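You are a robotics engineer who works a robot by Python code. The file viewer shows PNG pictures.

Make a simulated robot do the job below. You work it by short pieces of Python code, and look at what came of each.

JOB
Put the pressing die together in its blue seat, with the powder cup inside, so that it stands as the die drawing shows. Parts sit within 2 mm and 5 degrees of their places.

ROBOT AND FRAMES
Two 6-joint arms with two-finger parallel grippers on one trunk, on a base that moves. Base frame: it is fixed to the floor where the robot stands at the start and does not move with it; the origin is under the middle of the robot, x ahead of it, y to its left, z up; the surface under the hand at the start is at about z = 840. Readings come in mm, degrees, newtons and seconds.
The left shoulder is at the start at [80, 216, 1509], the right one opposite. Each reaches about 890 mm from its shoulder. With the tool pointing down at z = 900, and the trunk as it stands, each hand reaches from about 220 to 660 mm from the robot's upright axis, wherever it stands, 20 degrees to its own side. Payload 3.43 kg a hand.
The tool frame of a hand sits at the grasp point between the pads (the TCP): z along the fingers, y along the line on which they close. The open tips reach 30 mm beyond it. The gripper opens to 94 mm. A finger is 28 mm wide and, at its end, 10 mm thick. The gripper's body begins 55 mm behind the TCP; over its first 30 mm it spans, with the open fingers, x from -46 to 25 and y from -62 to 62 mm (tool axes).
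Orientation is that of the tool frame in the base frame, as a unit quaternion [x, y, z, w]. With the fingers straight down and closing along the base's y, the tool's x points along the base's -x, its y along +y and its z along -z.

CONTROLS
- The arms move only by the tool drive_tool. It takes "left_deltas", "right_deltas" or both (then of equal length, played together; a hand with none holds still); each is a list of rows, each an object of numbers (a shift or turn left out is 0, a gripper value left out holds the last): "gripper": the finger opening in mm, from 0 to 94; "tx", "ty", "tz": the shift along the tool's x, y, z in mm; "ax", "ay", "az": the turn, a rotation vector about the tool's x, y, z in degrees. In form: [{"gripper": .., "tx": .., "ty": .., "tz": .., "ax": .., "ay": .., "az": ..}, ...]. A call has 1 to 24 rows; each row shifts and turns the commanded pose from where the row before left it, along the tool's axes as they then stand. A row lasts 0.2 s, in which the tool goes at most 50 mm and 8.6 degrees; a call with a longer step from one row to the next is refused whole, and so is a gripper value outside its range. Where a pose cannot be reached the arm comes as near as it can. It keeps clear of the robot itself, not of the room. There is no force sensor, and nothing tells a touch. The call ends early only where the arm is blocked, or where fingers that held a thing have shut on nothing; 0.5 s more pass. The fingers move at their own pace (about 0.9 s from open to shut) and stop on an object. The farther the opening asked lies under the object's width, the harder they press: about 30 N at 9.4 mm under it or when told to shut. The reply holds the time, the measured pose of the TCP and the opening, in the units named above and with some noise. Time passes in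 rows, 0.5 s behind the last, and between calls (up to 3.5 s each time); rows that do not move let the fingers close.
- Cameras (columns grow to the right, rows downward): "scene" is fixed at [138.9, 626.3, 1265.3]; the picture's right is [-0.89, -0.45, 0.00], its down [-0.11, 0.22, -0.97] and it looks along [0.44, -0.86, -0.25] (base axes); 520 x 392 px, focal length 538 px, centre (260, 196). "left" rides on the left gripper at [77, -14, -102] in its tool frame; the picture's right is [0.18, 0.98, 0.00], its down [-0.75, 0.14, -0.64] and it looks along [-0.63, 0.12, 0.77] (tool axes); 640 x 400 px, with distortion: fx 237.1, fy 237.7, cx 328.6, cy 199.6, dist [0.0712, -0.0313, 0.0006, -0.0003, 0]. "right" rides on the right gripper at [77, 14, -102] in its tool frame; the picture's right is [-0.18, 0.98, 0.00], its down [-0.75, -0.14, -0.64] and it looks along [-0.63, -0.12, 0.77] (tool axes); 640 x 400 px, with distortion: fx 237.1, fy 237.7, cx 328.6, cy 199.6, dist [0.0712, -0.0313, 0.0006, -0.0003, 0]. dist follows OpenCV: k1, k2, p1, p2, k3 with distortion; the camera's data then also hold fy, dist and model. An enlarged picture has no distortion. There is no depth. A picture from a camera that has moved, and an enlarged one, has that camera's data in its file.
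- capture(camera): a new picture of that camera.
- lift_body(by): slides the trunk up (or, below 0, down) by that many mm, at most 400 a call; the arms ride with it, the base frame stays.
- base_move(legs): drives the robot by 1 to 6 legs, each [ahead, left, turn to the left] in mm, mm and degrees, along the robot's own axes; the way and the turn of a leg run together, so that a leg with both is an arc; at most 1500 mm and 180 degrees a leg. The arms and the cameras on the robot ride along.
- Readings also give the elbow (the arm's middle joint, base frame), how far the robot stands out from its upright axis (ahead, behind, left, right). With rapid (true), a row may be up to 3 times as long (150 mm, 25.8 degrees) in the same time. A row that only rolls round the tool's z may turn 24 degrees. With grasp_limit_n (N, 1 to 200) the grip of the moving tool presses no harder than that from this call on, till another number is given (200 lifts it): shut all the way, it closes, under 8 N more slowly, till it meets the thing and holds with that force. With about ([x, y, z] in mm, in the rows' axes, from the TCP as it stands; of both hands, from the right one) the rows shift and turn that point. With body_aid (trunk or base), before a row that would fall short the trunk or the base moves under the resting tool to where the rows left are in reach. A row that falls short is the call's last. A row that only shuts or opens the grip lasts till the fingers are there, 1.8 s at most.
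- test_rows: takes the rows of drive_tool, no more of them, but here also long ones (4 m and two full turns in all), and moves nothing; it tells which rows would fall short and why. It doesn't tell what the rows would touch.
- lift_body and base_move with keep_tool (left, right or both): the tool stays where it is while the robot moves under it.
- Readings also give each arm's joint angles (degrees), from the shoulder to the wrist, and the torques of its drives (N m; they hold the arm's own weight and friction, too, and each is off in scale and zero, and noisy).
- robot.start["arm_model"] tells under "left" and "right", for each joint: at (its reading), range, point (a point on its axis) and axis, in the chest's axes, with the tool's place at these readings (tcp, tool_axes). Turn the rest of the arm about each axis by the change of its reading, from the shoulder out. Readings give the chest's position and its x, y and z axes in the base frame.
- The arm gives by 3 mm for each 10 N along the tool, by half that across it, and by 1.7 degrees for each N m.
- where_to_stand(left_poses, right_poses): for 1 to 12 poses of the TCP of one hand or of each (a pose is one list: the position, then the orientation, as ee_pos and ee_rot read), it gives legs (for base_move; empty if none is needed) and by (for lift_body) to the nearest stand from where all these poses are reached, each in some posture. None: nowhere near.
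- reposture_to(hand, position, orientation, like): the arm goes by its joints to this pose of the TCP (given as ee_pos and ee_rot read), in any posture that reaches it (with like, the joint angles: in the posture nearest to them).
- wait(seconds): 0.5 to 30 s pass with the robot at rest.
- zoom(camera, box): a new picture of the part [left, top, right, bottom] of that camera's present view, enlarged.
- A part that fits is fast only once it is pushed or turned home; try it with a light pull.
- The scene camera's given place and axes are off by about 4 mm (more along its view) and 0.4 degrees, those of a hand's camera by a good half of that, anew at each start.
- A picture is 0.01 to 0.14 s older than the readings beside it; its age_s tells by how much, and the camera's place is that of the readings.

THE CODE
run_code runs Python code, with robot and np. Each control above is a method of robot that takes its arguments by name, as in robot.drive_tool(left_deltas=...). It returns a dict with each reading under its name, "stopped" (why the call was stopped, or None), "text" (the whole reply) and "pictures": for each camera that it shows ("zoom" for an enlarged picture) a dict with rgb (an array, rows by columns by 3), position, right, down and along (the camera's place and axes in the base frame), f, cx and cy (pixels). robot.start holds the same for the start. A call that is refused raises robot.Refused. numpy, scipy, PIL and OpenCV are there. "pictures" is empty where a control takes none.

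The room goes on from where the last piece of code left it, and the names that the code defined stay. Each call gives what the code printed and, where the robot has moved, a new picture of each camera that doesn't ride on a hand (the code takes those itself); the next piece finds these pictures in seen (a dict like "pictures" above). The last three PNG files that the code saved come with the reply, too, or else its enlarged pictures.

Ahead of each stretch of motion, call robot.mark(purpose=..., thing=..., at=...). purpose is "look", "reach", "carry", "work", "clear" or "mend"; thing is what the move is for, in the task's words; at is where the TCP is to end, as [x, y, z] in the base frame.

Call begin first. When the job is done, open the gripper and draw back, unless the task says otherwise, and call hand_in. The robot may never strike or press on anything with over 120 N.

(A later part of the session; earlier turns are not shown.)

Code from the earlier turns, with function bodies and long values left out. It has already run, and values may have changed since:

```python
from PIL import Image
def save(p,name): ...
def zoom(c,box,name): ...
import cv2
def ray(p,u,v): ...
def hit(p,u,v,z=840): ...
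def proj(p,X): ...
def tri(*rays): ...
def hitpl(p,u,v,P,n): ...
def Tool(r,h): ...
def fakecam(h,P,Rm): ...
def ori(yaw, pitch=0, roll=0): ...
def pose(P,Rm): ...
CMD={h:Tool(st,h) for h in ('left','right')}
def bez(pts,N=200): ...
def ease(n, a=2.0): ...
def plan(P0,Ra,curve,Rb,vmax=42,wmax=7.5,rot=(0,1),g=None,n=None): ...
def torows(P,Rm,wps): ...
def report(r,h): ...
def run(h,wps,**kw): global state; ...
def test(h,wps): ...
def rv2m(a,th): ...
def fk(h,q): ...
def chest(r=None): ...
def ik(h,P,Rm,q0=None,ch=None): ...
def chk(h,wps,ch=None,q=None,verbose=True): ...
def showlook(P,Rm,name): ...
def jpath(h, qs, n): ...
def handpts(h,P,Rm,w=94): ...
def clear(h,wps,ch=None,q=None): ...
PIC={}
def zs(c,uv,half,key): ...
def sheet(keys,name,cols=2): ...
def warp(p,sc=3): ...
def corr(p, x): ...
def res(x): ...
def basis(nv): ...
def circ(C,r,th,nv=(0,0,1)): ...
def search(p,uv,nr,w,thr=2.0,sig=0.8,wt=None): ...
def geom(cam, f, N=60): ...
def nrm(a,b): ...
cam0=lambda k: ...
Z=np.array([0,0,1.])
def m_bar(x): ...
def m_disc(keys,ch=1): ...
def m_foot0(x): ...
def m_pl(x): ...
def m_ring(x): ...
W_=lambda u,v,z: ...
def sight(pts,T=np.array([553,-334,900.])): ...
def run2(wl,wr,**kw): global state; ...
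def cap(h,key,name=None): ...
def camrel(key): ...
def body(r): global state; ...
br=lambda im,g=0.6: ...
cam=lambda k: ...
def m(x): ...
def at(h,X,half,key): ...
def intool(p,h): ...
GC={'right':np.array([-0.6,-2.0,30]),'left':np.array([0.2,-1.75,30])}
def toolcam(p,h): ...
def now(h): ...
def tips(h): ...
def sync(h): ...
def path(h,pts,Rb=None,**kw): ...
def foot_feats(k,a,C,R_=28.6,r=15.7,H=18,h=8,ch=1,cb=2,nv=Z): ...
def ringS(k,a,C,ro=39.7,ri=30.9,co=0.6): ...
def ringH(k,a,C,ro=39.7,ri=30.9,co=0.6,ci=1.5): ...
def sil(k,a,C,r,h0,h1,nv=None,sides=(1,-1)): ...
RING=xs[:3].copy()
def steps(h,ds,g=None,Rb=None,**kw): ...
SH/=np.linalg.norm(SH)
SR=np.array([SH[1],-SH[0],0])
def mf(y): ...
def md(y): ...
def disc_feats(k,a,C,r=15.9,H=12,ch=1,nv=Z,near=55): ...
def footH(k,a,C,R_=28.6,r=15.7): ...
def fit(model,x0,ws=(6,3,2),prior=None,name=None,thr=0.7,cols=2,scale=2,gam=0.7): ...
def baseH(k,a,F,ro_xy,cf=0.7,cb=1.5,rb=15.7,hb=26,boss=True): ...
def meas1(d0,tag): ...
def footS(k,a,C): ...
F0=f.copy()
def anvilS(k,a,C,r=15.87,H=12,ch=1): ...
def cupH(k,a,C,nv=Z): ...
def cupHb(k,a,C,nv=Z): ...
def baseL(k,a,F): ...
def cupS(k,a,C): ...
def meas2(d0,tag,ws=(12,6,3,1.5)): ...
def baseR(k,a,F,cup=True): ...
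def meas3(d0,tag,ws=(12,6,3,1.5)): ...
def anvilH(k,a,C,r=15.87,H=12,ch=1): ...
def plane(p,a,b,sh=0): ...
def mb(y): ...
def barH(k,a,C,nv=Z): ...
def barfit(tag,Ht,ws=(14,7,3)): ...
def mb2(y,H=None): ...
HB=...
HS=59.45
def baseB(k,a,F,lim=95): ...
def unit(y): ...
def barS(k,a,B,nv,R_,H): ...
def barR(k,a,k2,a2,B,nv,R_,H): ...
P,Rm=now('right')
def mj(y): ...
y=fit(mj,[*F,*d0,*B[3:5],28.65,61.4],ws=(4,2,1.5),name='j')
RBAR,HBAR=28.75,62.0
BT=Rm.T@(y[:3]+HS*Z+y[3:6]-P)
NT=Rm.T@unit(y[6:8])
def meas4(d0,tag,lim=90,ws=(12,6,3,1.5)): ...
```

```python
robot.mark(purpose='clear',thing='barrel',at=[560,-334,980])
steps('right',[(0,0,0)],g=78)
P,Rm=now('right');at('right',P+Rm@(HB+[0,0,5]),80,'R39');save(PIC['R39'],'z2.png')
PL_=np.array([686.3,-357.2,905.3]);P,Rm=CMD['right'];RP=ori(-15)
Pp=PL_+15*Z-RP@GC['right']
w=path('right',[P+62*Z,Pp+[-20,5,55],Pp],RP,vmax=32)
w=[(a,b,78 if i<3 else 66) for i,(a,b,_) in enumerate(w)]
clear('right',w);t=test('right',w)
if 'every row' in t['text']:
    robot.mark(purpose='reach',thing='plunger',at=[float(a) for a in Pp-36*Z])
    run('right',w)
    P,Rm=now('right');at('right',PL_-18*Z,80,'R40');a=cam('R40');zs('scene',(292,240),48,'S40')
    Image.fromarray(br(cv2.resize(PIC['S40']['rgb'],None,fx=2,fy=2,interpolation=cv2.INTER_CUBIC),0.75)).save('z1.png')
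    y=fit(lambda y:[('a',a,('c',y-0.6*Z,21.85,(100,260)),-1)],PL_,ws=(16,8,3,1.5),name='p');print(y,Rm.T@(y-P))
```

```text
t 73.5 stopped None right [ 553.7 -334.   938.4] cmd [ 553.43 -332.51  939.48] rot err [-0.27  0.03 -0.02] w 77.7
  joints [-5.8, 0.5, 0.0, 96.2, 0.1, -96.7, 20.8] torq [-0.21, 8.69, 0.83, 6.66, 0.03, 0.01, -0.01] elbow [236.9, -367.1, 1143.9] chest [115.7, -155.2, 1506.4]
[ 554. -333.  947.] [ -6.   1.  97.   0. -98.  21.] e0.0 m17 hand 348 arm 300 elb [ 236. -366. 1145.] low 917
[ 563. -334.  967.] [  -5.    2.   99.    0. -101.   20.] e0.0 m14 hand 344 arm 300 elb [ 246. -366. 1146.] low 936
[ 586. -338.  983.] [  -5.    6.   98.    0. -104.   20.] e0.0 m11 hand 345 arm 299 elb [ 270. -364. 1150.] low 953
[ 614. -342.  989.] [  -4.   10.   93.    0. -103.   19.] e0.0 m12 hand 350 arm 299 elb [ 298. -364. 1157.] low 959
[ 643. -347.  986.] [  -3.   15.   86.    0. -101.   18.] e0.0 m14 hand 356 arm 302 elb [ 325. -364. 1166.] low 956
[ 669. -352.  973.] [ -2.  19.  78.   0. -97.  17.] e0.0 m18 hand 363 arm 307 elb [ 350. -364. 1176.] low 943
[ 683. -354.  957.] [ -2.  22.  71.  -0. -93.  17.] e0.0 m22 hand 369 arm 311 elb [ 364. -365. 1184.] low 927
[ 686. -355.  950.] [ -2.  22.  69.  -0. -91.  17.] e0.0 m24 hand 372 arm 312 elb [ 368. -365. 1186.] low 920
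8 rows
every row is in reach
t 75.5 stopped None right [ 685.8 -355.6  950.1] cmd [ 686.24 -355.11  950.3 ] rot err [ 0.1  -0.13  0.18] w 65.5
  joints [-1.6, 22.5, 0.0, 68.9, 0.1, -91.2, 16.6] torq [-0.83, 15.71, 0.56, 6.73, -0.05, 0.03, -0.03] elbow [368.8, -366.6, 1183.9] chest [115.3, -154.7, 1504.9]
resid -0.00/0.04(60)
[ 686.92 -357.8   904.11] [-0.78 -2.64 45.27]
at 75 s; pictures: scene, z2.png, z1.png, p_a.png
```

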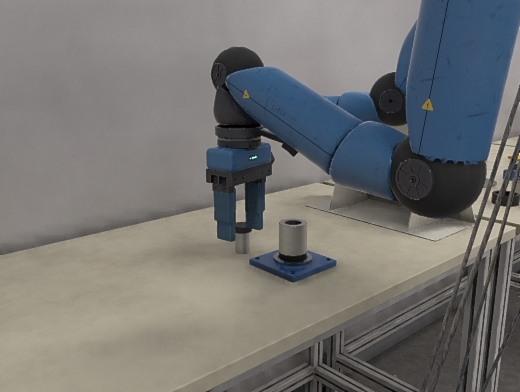

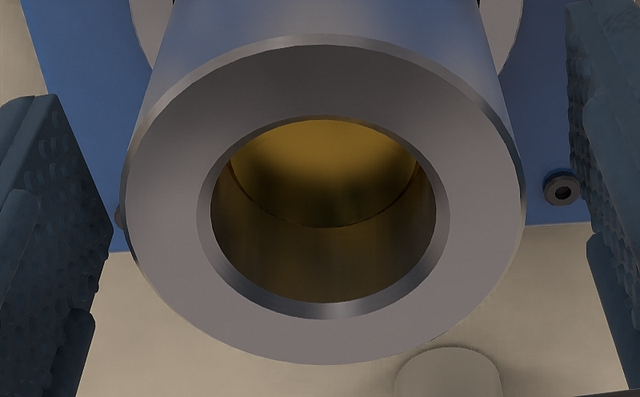

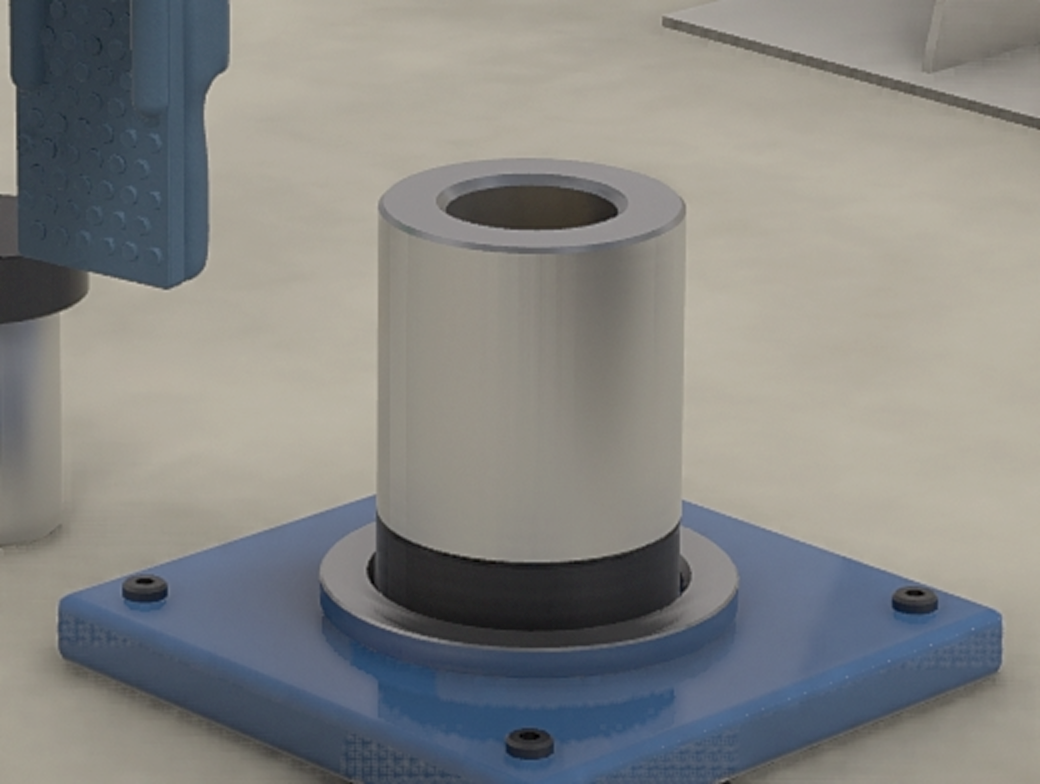

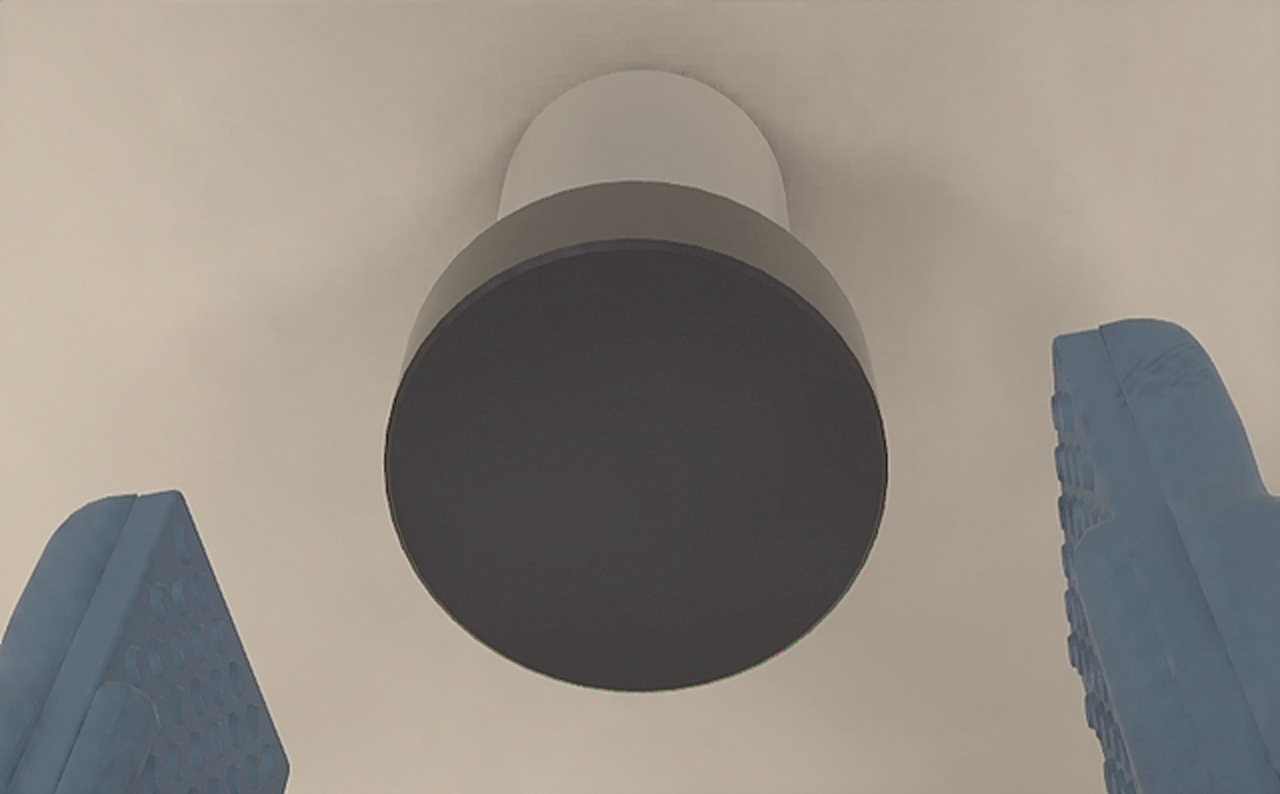

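```python
a39=cam('R39');P9,R9=toolcam(PIC['R39'],'right')
t9=fit(lambda y:barH('a',a39,y),P9+R9@(HB-[0,0,0]),ws=(8,4,2,1.5))
print('anvil depth',fit(lambda z:[('a',a39,('c',t9-z[0]*Z,15.87,(125,235)))],[21.3],ws=(5,3,1.5),name='q',thr=0.4))
a=cam('S40')
BTOP=fit(lambda y:[('s',a,('c',y,27.72,(110,250))),('s',a,('c',y,17.9,(-70,70))),('s',a,('c',y-1.8*Z,16.1,(120,240)))]+sil('s',a,y,28.72,-55,-4),F0+80*Z,ws=(4,2,1.5),prior=lambda y:[(y-F0)@SH*10]);print('barrel top rel foot',BTOP-F0)
P,Rm=CMD['right'];Q=P+Rm@[-0.3,-0.8,35.8]
w=path('right',[Q+18*Z,Q],vmax=14,g=(66,56))
run('right',w+[(Q,Rm,0)])
def plH(k,a,C,nv=Z,H=64): return [(k,a,('c',C-0.6*nv,21.85,(130,235),nv),-1),(k,a,('c',C-0.6*nv,21.85,(-55,50),nv),-1),(k,a,('c',C-13.4*nv,21.85,(-50,45),nv)),(k,a,('c',C-(H-1.2)*nv,15.85,(-60,60),nv))]
P,Rm=now('right');at('right',P+Rm@[4,-2,24],100,'R41');a=cam('R41')
y=fit(lambda y:plH('a',a,y)[:2],P+Rm@[-0.5,-1.7,9.5],ws=(14,7,3,1.5))
y=fit(lambda y:plH('a',a,y[:3],unit(y[3:5])),[*y,0,0],ws=(5,3,1.5),name='p',thr=0.5);HP=Rm.T@(y[:3]-P);print(y[:3],np.degrees(y[3:5]),HP)
```

```text
resid -0.02/0.14(60) -0.00/0.16(60) 0.04/0.13(60) -0.00/0.12(60)
resid -0.02/0.51(60)
anvil depth [20.56]
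resid 0.09/0.11(60) -0.12/0.16(60) -0.18/0.18(60) 0.17/0.17(20) -0.14/0.14(20)
barrel top rel foot [-0.02 -0.   79.58]
t 77.5 stopped None right [ 687.9 -357.8  913.6] cmd [ 686.32 -355.96  914.5 ] rot err [ 0.11 -0.01 -0.29] w 43.3
  joints [-1.4, 23.8, 0.0, 60.1, 0.1, -83.9, 16.8] torq [-0.04, 15.91, 0.31, 6.34, -0.12, 0.03, -0.03] elbow [372.3, -365.7, 1187.6] chest [115.5, -154.5, 1504.9]
resid 0.04/0.13(60) 0.01/0.07(60)
resid 0.01/0.08(60) 0.03/0.06(60) -0.04/0.05(60) 0.01/0.05(60)
[ 687.83 -357.24  903.85] [-0.28  0.05] [ 0.29 -1.76  9.39]
at 78 s; pictures: scene, q_a.png, p_a.png
```

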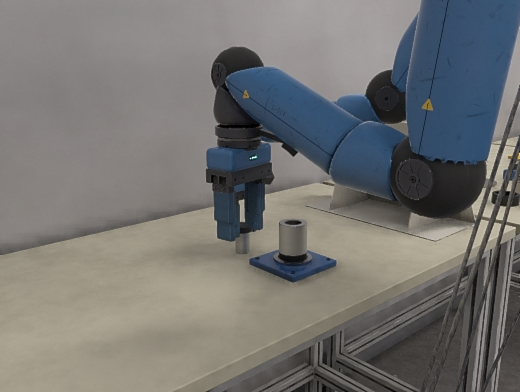

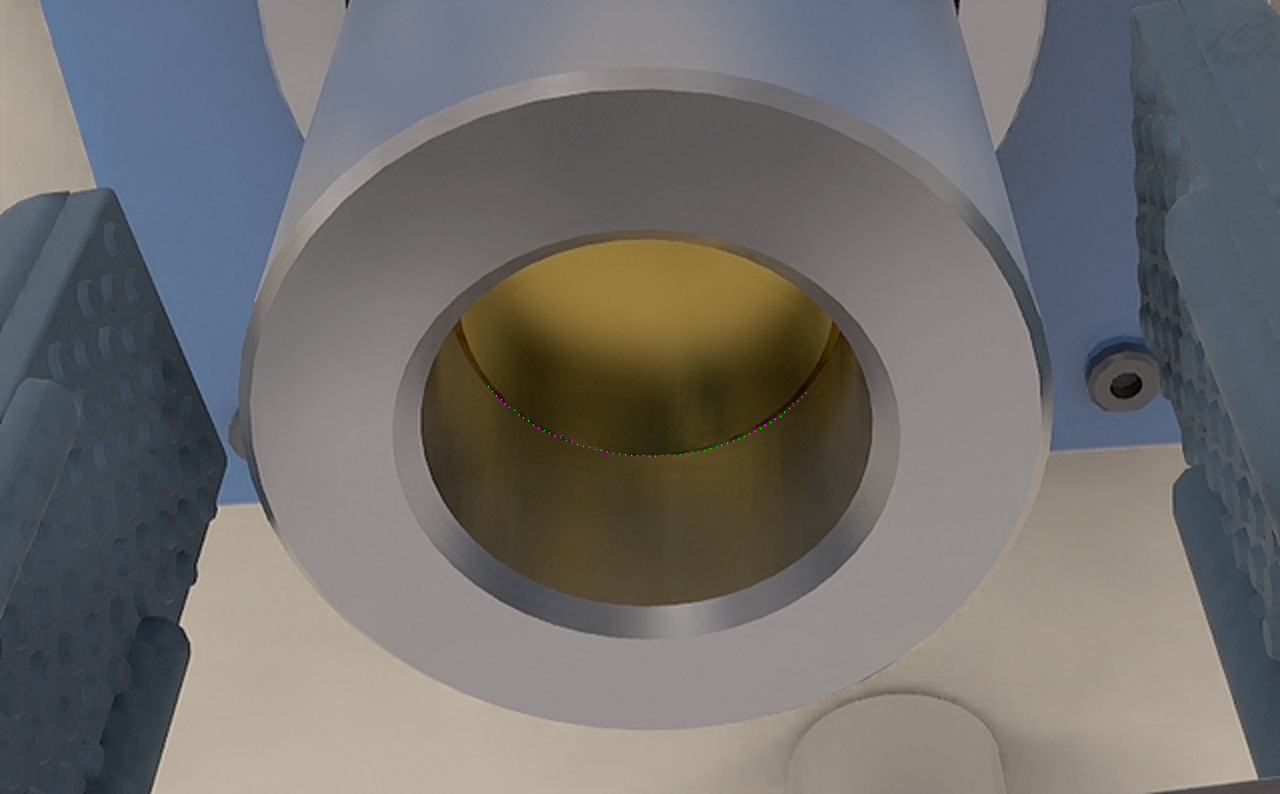

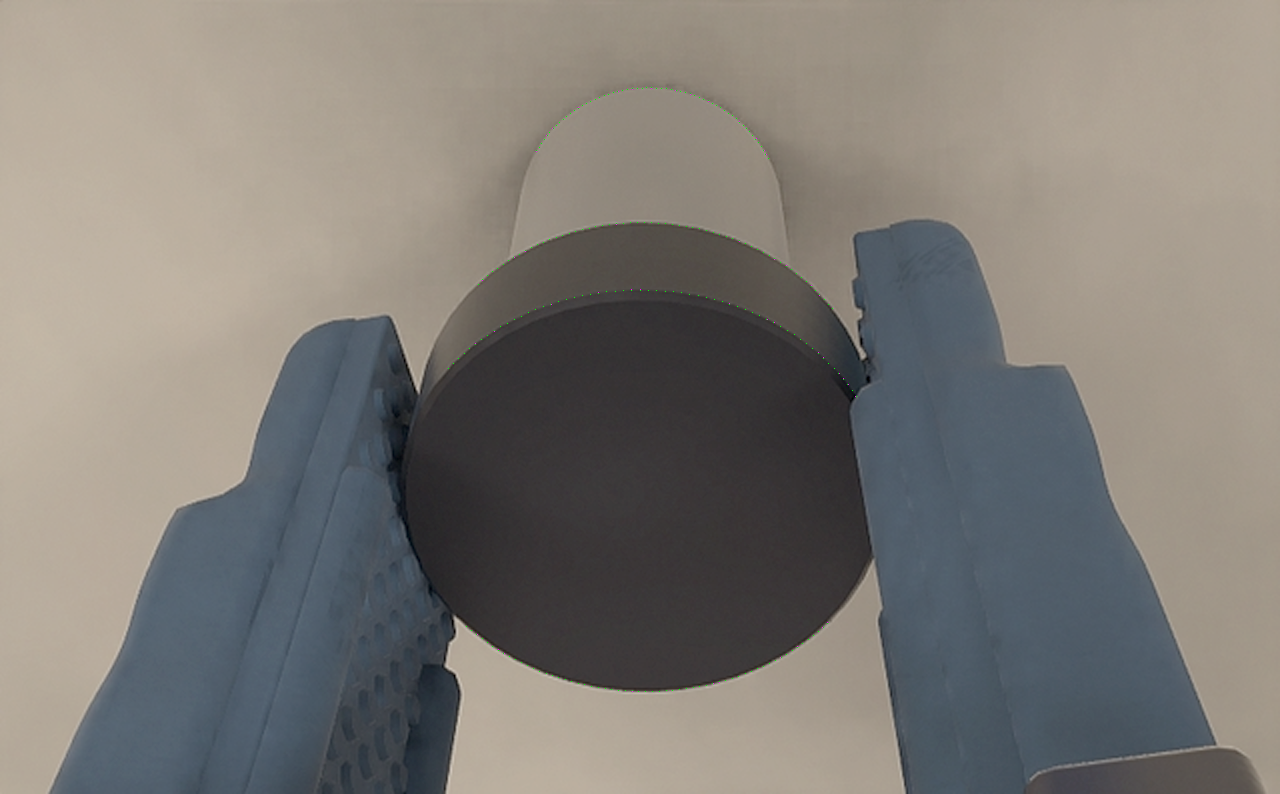

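```python
sync('right');P,RPg=CMD['right']
Ph=np.array([555.6,-333.9,935+5.5+64])-RPg@HP
w=path('right',[P+95*Z,P+[-15,3,135],Ph+[25,-4,18],Ph+[0,0,26],Ph],RPg,vmax=30)
clear('right',w);t=test('right',w)
def plS(k,a,B,nv): return [(k,a,('s',B,15.85,(3,28),nv,-1)),(k,a,('s',B,15.85,(3,44),nv,1)),(k,a,('c',B+50.6*nv,21.85,(0,80),nv)),(k,a,('s',B,21.85,(51.5,55),nv,1))]
if 'every row' in t['text']:
    robot.mark(purpose='carry',thing='plunger',at=[float(a) for a in Ph-26*Z])
    run('right',w+[w[-1]])
    P,Rm=now('right');at('right',P+Rm@[4,-2,24],100,'R42');at('right',P+Rm@[6,-2,72],56,'R42z');zs('scene',(292,210),42,'S42')
    a=cam('R42');y=fit(lambda y:plH('a',a,y[:3],unit(y[3:5])),[*(P+Rm@HP),0,0],ws=(5,3,1.5),thr=0.5);print(y[:3],np.degrees(y[3:5]),Rm.T@(y[:3]-P))
    for k,n_ in (('S42','z1'),('R42z','z3')): Image.fromarray(br(cv2.resize(PIC[k]['rgb'],None,fx=2,fy=2,interpolation=cv2.INTER_CUBIC),0.75)).save(n_+'.png')
```

```text
sync right [ 2.24  0.33 -1.25] [ 0.14 -0.11 -0.19]
[ 689. -356.  920.] [ -1.  24.  62.   0. -85.  17.] e0.0 m30 hand 381 arm 315 elb [ 375. -365. 1188.] low 890
[ 688. -355.  942.] [ -2.  23.  67.   0. -90.  17.] e0.0 m25 hand 374 arm 313 elb [ 370. -365. 1185.] low 912
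[ 684. -355.  970.] [ -2.  22.  74.   0. -95.  17.] e0.0 m20 hand 366 arm 311 elb [ 364. -365. 1182.] low 940
[ 674. -353.  997.] [  -2.   20.   81.    0. -101.   17.] e0.0 m14 hand 359 arm 308 elb [ 355. -364. 1178.] low 966
[ 656. -350. 1017.] [  -2.   18.   88.    0. -106.   18.] e0.0 m9 hand 353 arm 305 elb [ 340. -364. 1171.] low 987
[ 630. -345. 1029.] [  -3.   14.   96.    0. -110.   18.] e0.0 m5 hand 348 arm 302 elb [ 319. -363. 1162.] low 999
[ 603. -340. 1033.] [  -4.   10.  102.    0. -112.   19.] e0.0 m3 hand 342 arm 300 elb [ 294. -363. 1155.] low 1003
[ 575. -335. 1032.] [  -5.    6.  107.    0. -113.   20.] e0.0 m2 hand 337 arm 300 elb [ 268. -363. 1148.] low 1001
[ 557. -332. 1021.] [  -6.    3.  109.    0. -111.   21.] e0.0 m4 hand 335 arm 301 elb [ 249. -364. 1145.] low 991
[ 556. -332. 1014.] [  -6.    2.  108.    0. -110.   21.] e0.0 m5 hand 335 arm 301 elb [ 247. -365. 1145.] low 984
10 rows
every row is in reach
t 80.0 stopped None right [ 554.3 -332.  1013.7] cmd [ 556.32 -332.3  1013.89] rot err [-0.03  0.09 -0.1 ] w 43.3
  joints [-6.0, 2.0, 0.0, 108.3, 0.1, -110.2, 21.4] torq [-0.3, 10.97, 0.61, 7.93, 0.03, -0.07, 0.01] elbow [245.1, -365.1, 1142.3] chest [116.7, -155.1, 1505.4]
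resid -0.01/0.07(60) 0.05/0.06(60) -0.07/0.08(60) 0.00/0.06(60)
[ 554.07 -332.69 1005.79] [-0.11  0.12] [ 0.29 -1.75  9.34]
at 80 s; pictures: scene, z1.png, z3.png
```

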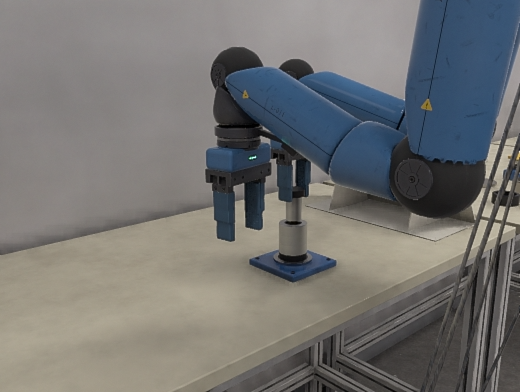

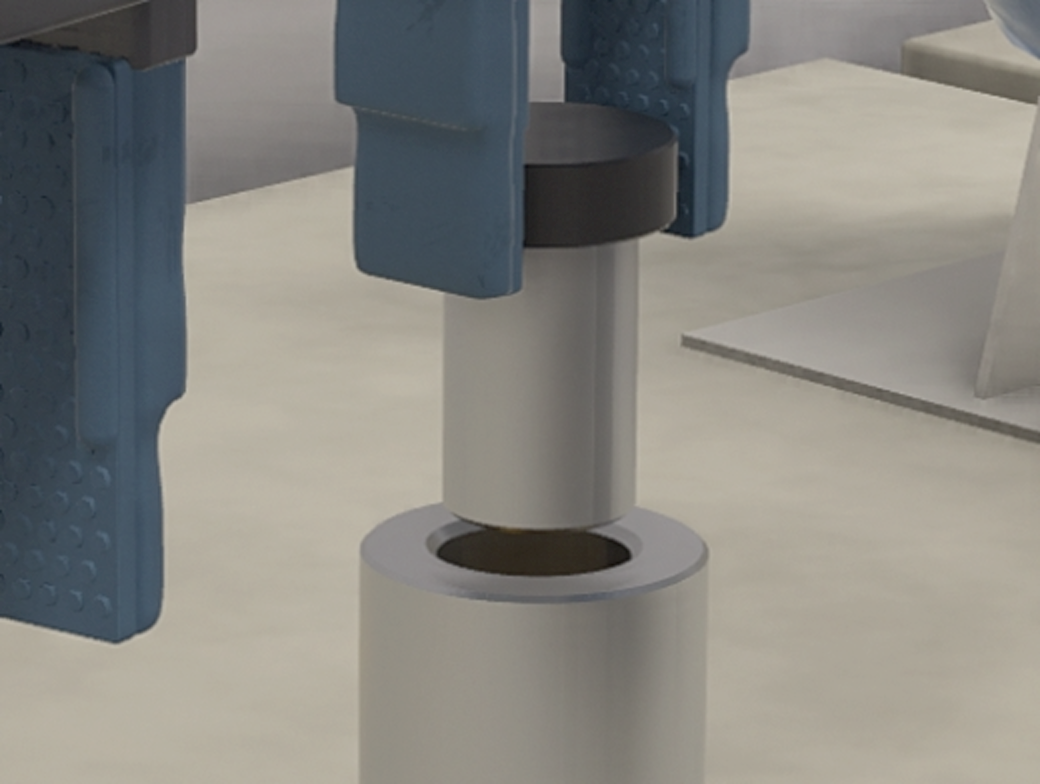

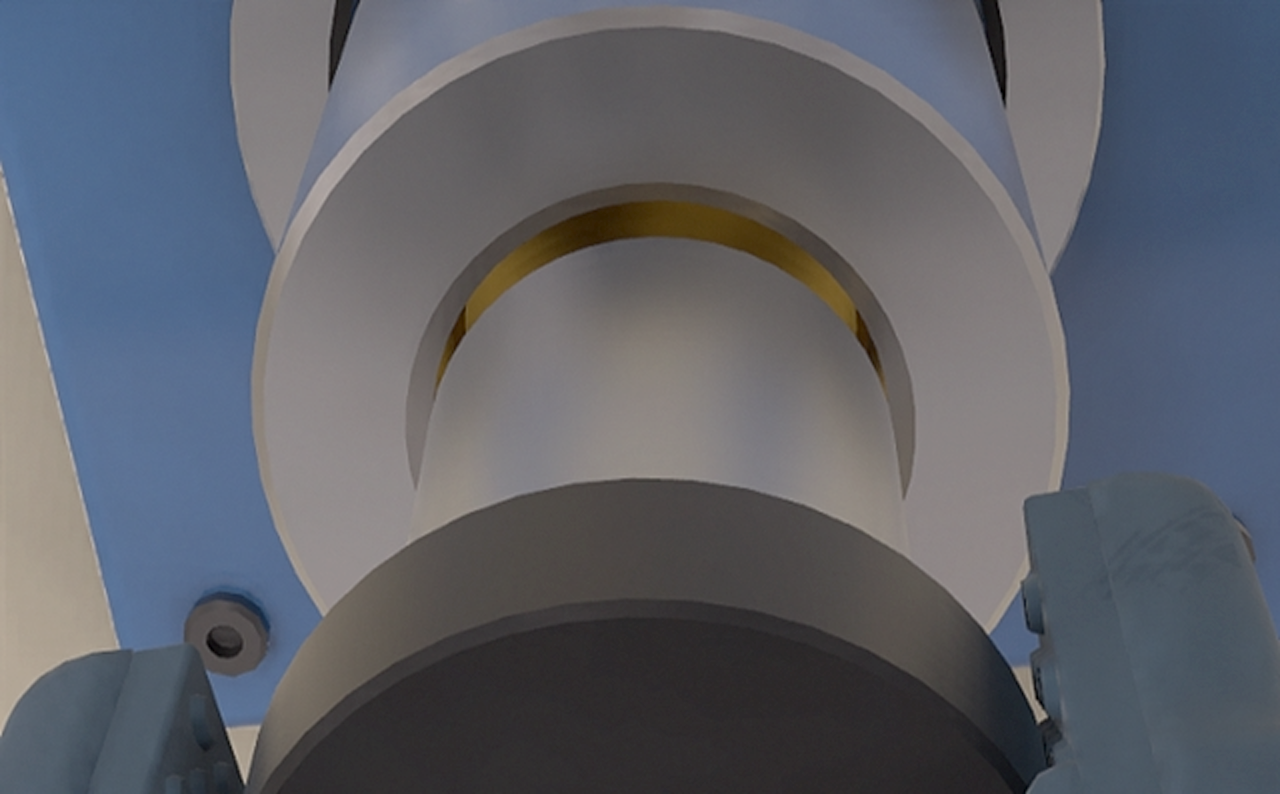

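```python
def meas5(d0,tag,ws=(10,5,3,1.5)):
    P,Rm=now('right');at('right',P+Rm@[4,-2,24],100,'R'+tag);at('right',P+Rm@[6,-2,70],60,'R'+tag+'z');zs('scene',(292,210),42,'S'+tag)
    a=cam('R'+tag);az=cam('R'+tag+'z');as_=cam('S'+tag);d0=np.array(d0,float)
    y=fit(lambda y:plH('a',a,y[:3],unit(y[3:5]))[:3]+plH('z',az,y[:3],unit(y[3:5]))[3:],[*(P+Rm@HP),0,0],ws=(5,3,1.5),thr=0.5);B=y[:3]-64*unit(y[3:5])
    T=fit(lambda y:[('a',az,('c',y,17.92,(-85,85)),-1),('a',az,('c',y,27.75,(-60,60)),-1),('a',az,('c',y-Z,28.75,(80,125)),[1,0,0]),('a',az,('c',y-Z,28.75,(-125,-80)),[1,0,0])],B-d0,ws=ws,name='j');d=B-T
    S=fit(lambda y:plS('s',as_,BTOP+y[:3],unit(y[3]*SR)),[*d,0],ws=(5,3,1.5),prior=lambda y:[(y[:3]-d)@SH*10],name='j')
    print('hand d',d,'tilt',np.degrees(y[3:5]),'slip',Rm.T@(y[:3]-P)-HP);print('scene d',S[:3],'SR',S[:3]@SR,'hand SR',d@SR,'tilt',np.degrees(S[3]))
meas5([-1,0.3,6],'42')
```

```text
resid -0.01/0.07(60) 0.03/0.06(60) -0.06/0.07(60) 0.00/0.07(60)
resid -0.03/0.07(60) 0.00/0.10(60) 0.03/0.13(56) -0.03/0.17(50)
resid -0.21/0.21(20) 0.15/0.15(20) -0.07/0.29(59) 0.11/0.11(20)
hand d [-0.84  0.54  5.65] tilt [-0.12  0.13] slip [ 0.    0.02 -0.05]
scene d [-0.95  0.49  6.15] SR 0.6808908381338111 hand SR 0.556110503112112 tilt -0.11780431271920495
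at 80 s; pictures: j_a.png, j_s.png
```

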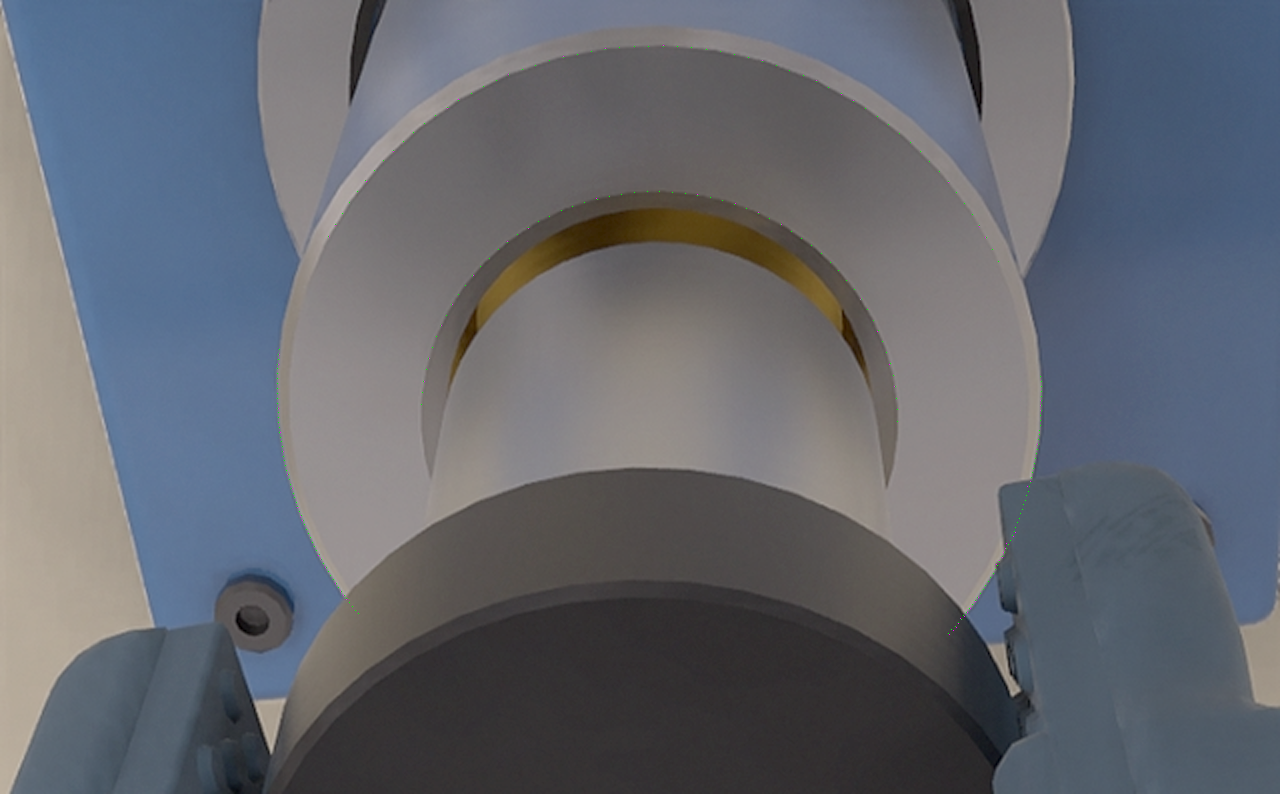

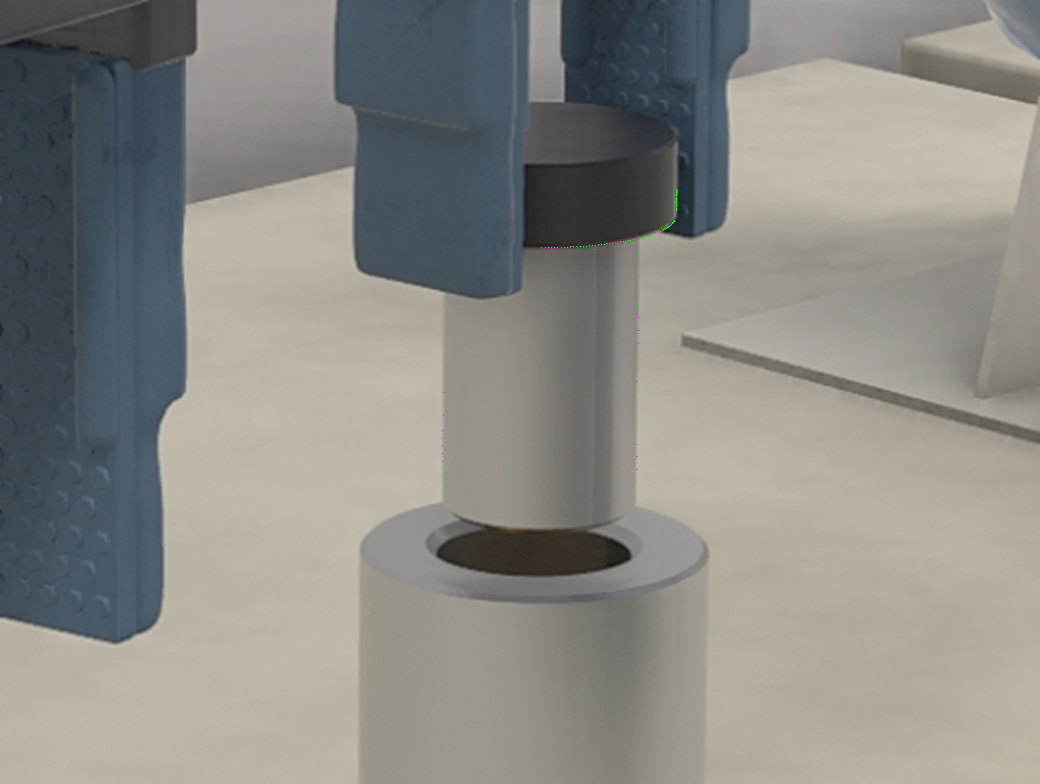

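```python
steps('right',[(0.4,-0.2,-2.5),(0.25,-0.15,-2.5),(0,0,-1.5)])
meas5([0,0,-0.5],'43')
```

```text
t 80.8 stopped None right [ 555.9 -333.1 1007.3] cmd [ 556.97 -332.65 1007.39] rot err [-0.03  0.09 -0.1 ] w 43.3
  joints [-5.7, 2.0, 0.0, 107.0, 0.1, -108.9, 21.1] torq [-0.05, 12.05, 0.55, 8.06, -0.04, -0.07, -0.05] elbow [245.1, -365.1, 1142.3] chest [116.1, -155.3, 1506.1]
resid -0.01/0.07(60) 0.04/0.07(60) -0.06/0.07(60) 0.00/0.06(60)
resid -0.05/0.08(60) -0.00/0.12(60) 0.01/0.11(55) -0.00/0.16(39)
resid -0.17/0.17(20) 0.07/0.08(20) -0.10/0.30(59) 0.18/0.18(20)
hand d [ 1.15 -0.66 -0.95] tilt [-0.16  0.06] slip [-0.    0.01 -0.03]
scene d [ 0.89 -0.77 -0.53] SR -0.5086466350848231 hand SR -0.7952528924650433 tilt -0.11605202832862804
at 81 s; pictures: scene, j_a.png, j_s.png
```

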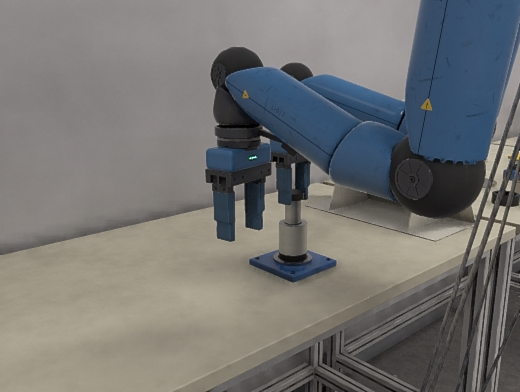

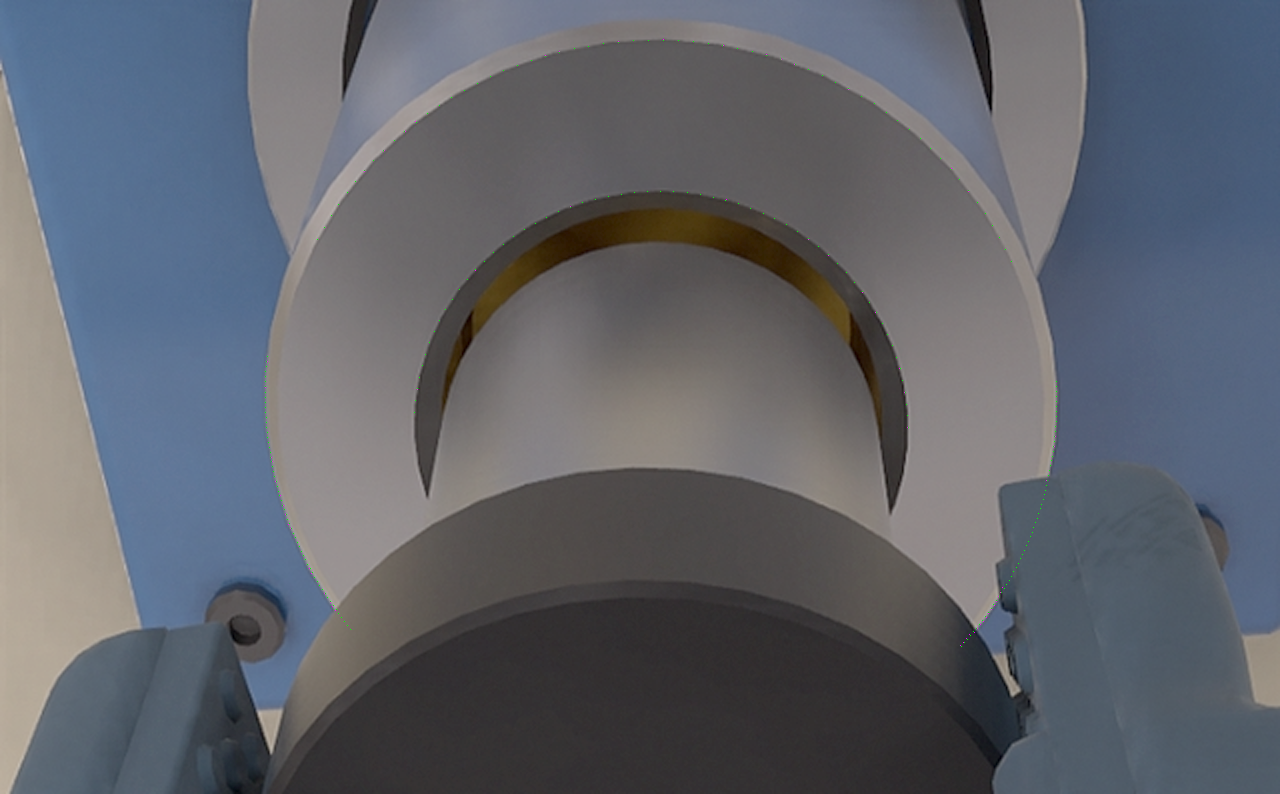

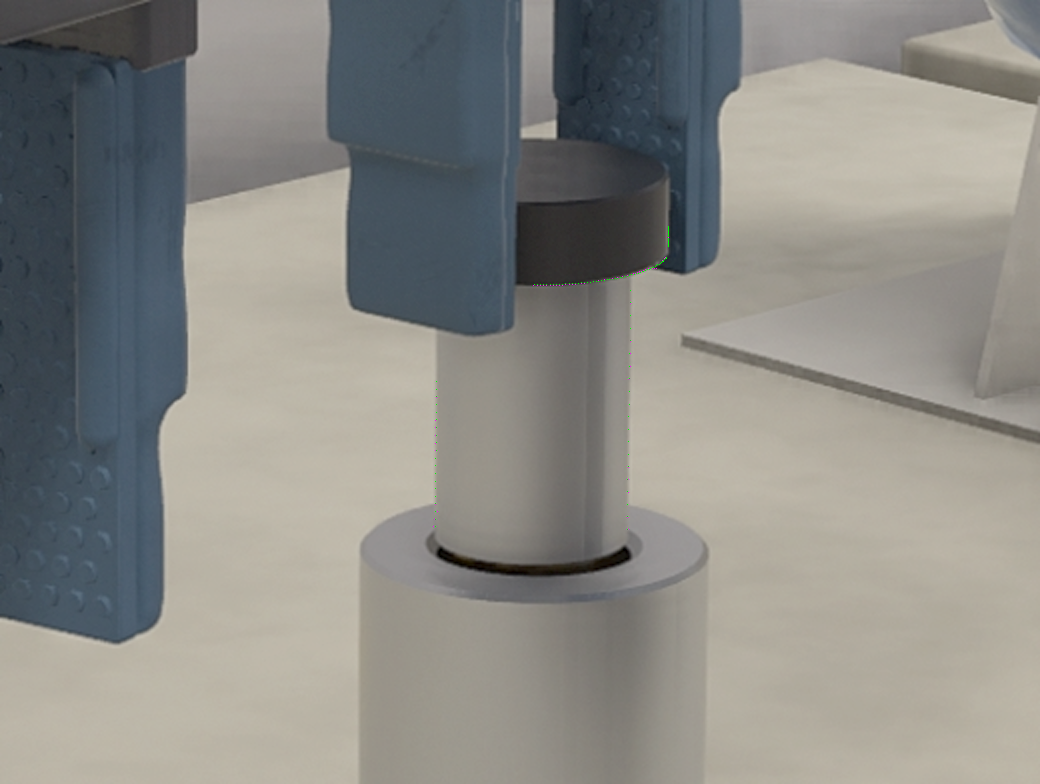

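```python
steps('right',[(-0.8,0.55,-0.6),(0,0,-1.0),(0,0,-1.5),(0,0,-2),(0,0,-2)])
meas5([0,0,-7.6],'44')
```

```text
t 82.1 stopped None right [ 556.7 -332.9 1001.6] cmd [ 556.17 -332.1  1000.29] rot err [ 0.07 -0.04 -0.1 ] w 43.3
  joints [-5.8, 1.7, 0.0, 106.1, 0.1, -107.8, 21.2] torq [-0.56, 11.97, 0.66, 7.83, -0.06, 0.01, 0.04] elbow [243.6, -366.0, 1146.8] chest [116.0, -155.2, 1506.1]
resid -0.02/0.04(60) -0.10/0.12(60) 0.13/0.13(60) 0.02/0.52(60)
resid -0.06/0.08(60) 0.03/0.12(60) 0.04/0.13(51) -0.05/0.37(24)
resid -0.23/0.24(19) 0.03/0.11(20) -0.08/0.31(59) 0.25/0.25(20)
hand d [ 1.   -0.6  -7.11] tilt [-0.47  0.13] slip [-0.1  -0.01  0.15]
scene d [ 0.5  -0.81 -6.7 ] SR -0.14345425751729407 hand SR -0.6846684261201534 tilt -0.09135835267280597
at 82 s; pictures: scene, j_a.png, j_s.png
```

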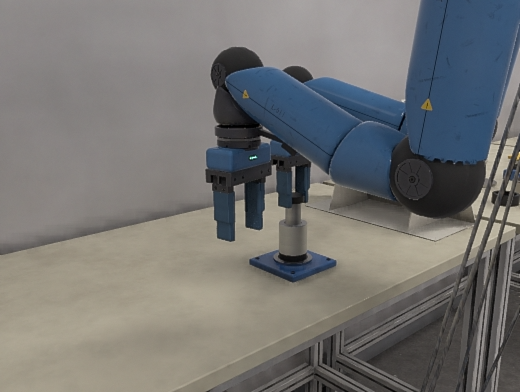

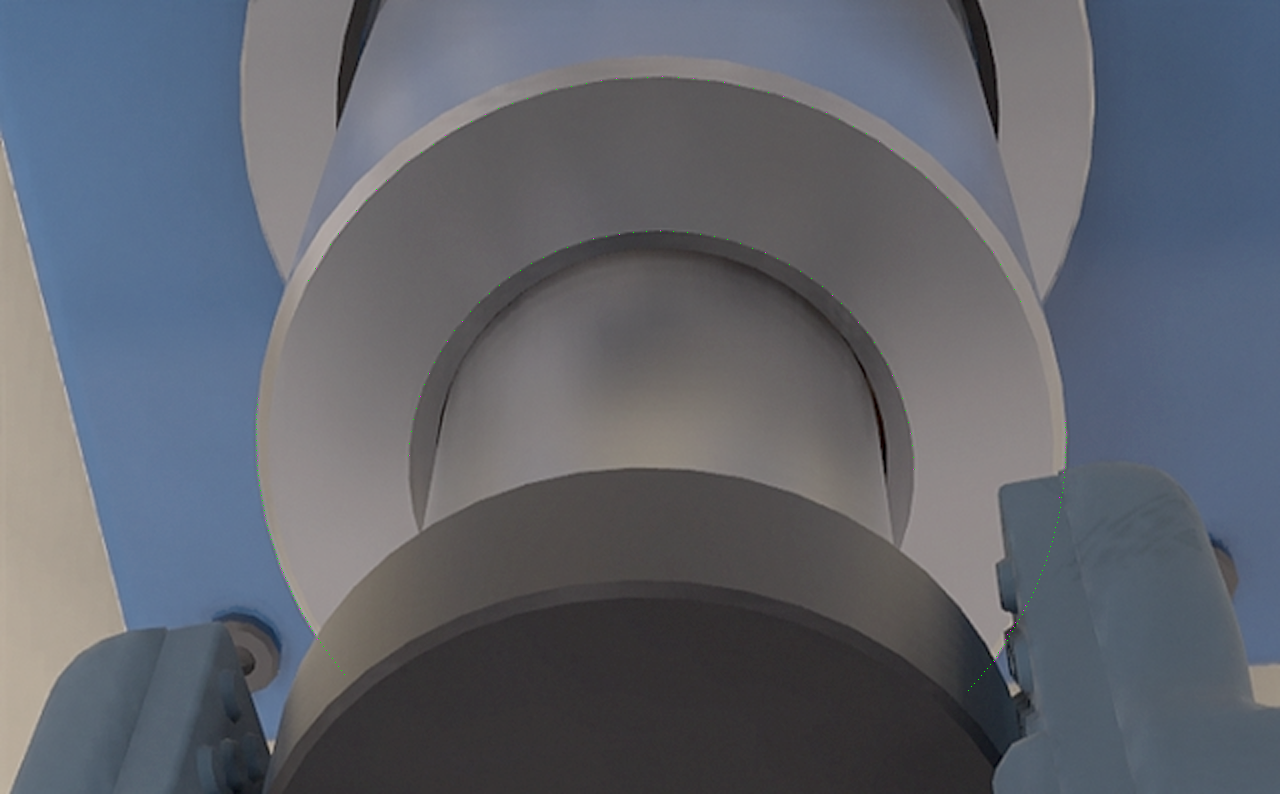

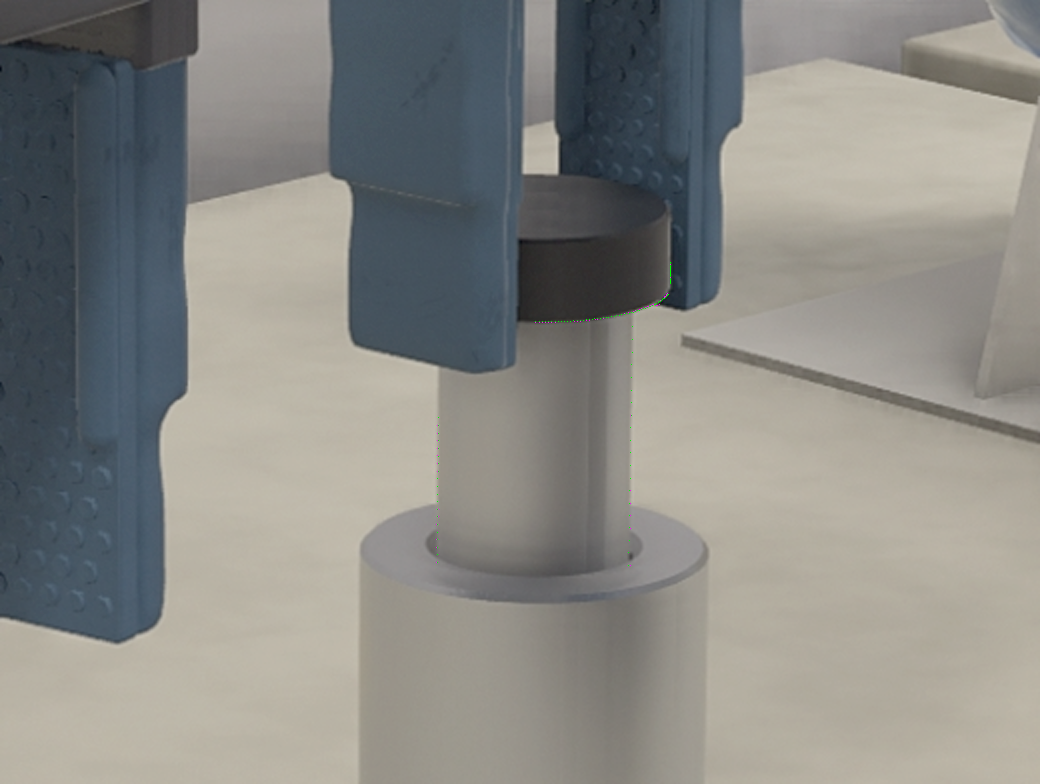

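```python
steps('right',[(-0.2,0.25,-2.5),(0,0,-3),(0,0,-3),(0,0,-2.5),(0,0,-2),(0,0,-1.6)])
zs('scene',(292,214),42,'S45');as_=cam('S45')
def plS2(k,a,B,nv): return [(k,a,('s',B,15.85,(23,36),nv,-1)),(k,a,('s',B,15.85,(23,44),nv,1)),(k,a,('c',B+50.6*nv,21.85,(0,80),nv)),(k,a,('s',B,21.85,(51.5,55),nv,1))]
S=fit(lambda y:plS2('s',as_,BTOP+y[:3],unit(y[3]*SR)),[0,0,-20,0],ws=(8,4,1.5),prior=lambda y:[y[:3]@SH*10],name='j');print(S[:3],np.degrees(S[3]))
```

```text
t 83.4 stopped None right [ 554.4 -332.8  987.9] cmd [ 555.97 -331.85  985.69] rot err [-0.05 -0.02 -0.1 ] w 43.3
  joints [-5.9, 1.1, 0.0, 104.2, 0.1, -105.2, 21.3] torq [-1.18, 10.84, 0.63, 7.04, 0.19, -0.08, 0.02] elbow [240.7, -366.5, 1144.5] chest [116.1, -155.2, 1506.1]
resid -0.26/0.32(20) -0.05/0.07(20) -0.05/0.28(59) 0.34/0.34(20)
[ -0.38  -0.16 -20.62] -0.0862776517816796
at 83 s; pictures: scene, j_s.png
```

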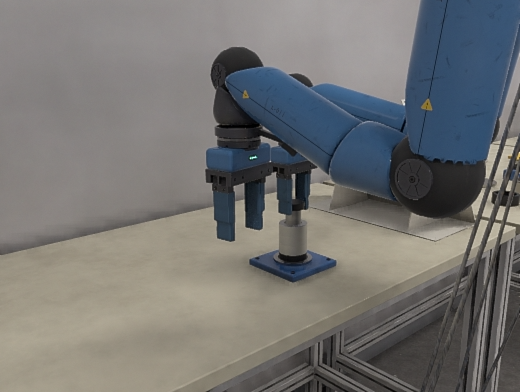

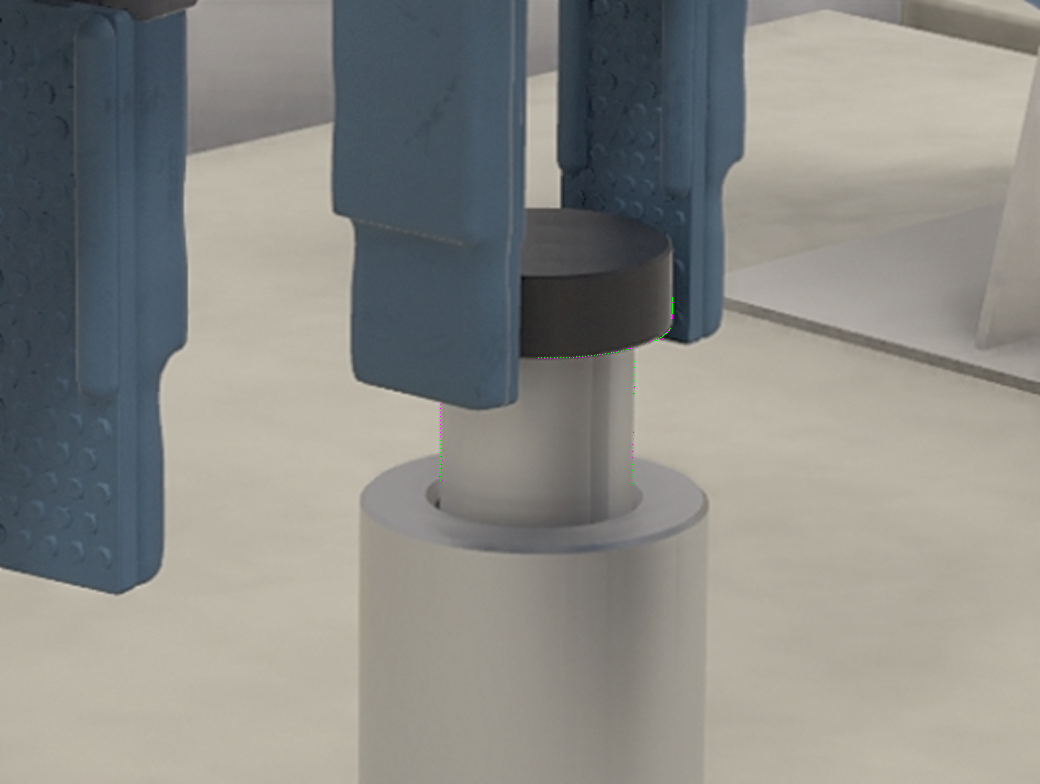

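```python
P,Rm=CMD['right'];Pe=np.array([545,-490,1030.])
w=[(P+9*Z,Rm,94)]+plan(P+9*Z,Rm,bez([P+9*Z,P+55*Z,P+[-8,-5,48],Pe]),Rm,vmax=34)
clear('right',w);t=test('right',w)
if 'every row' in t['text']:
    robot.mark(purpose='clear',thing='plunger',at=[545,-490,1030])
    run('right',[(P,Rm,80)]+w)
    zs('scene',(292,240),58,'S46');a=cam('S46')
    f=fit(lambda y:ringS('s',a,y,39.75,30.86)[:1],RING,ws=(3,1.5),prior=lambda y:[(y-RING)@SH*10]);print('ring moved',f-RING)
    f2=fit(lambda y:sil('s',a,F0+y[0]*SR,28.65,9,16),[0],ws=(3,1.5));print('foot off ring centre (scene lateral)',(F0-RING)@SR+f2)
    b=fit(lambda y:[('s',a,('c',y-61*Z,28.72,(-75,75)))]+sil('s',a,y,28.72,-55,-4),BTOP,ws=(3,1.5),prior=lambda y:[(y-F0)@SH*10]);print('barrel top rel foot bottom',b-F0)
    S=fit(lambda y:sil('s',a,BTOP+y[:3],15.85,23,44,unit(y[3]*SR))+sil('s',a,BTOP+y[:3],21.85,52,62,unit(y[3]*SR))+[('s',a,('c',BTOP+y[:3]+50.6*unit(y[3]*SR),21.85,(-75,75),unit(y[3]*SR)))],[0,0,-20.5,0],ws=(4,1.5),prior=lambda y:[y[:3]@SH*10]);print('plunger end rel barrel top',S[:3],'tilt',np.degrees(S[3]))
    Image.fromarray(br(cv2.resize(a['rgb'],None,fx=2,fy=2,interpolation=cv2.INTER_CUBIC),0.8)).save('z1.png')
    cap('right','R46','right.png')
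```

```text
[ 556. -332.  995.] [  -6.    2.  105.    0. -106.   21.] e0.0 m9 hand 338 arm 301 elb [ 242. -365. 1145.] low 965
[ 556. -332. 1002.] [  -6.    2.  106.    0. -108.   21.] e0.0 m7 hand 337 arm 301 elb [ 244. -365. 1145.] low 972
[ 554. -338. 1024.] [  -5.    2.  110.    0. -112.   20.] e0.0 m3 hand 328 arm 300 elb [ 246. -366. 1145.] low 994
[ 550. -367. 1032.] [  -0.    2.  112.    0. -113.   16.] e0.0 m2 hand 299 arm 294 elb [ 244. -370. 1145.] low 1002
[ 548. -397. 1033.] [   5.    2.  112.    0. -113.   11.] e0.0 m2 hand 270 arm 286 elb [ 243. -374. 1145.] low 1002
[ 547. -428. 1032.] [  10.    2.  111.    0. -113.    6.] e0.0 m2 hand 240 arm 276 elb [ 244. -378. 1145.] low 1002
[ 546. -459. 1031.] [  14.    3.  110.    0. -113.    1.] e0.0 m2 hand 211 arm 264 elb [ 248. -384. 1146.] low 1001
[ 545. -482. 1030.] [  18.    4.  109.    0. -113.   -3.] e0.0 m2 hand 190 arm 254 elb [ 252. -389. 1147.] low 1000
[ 545. -490. 1030.] [  19.    4.  109.    0. -113.   -4.] e0.0 m2 hand 183 arm 251 elb [ 254. -390. 1147.] low 1000
9 rows
every row is in reach
t 86.5 stopped None right [ 544.1 -491.3 1031.8] cmd [ 545. -490. 1030.] rot err [-0.05 -0.02 -0.1 ] w 93.8
  joints [19.4, 3.8, 0.0, 109.1, 0.2, -112.8, -4.0] torq [-0.45, 9.82, 0.36, 6.37, -0.14, 0.1, 0.01] elbow [249.5, -391.6, 1145.7] chest [115.6, -154.9, 1506.1]
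resid -0.27/0.51(60)
ring moved [0.1  0.04 0.4 ]
resid 0.16/0.20(20) -0.11/0.11(20)
foot off ring centre (scene lateral) [-0.25]
resid -0.00/0.04(60) 0.04/0.17(20) -0.03/0.09(20)
barrel top rel foot bottom [ 0.04  0.02 79.56]
resid -0.00/0.07(20) -0.04/0.08(20) -0.21/0.21(20) 0.17/0.17(20) -0.01/0.28(60)
plunger end rel barrel top [ -0.34  -0.15 -21.15] tilt -0.23115344981127814
at 87 s; pictures: scene, z1.png, right.png
```

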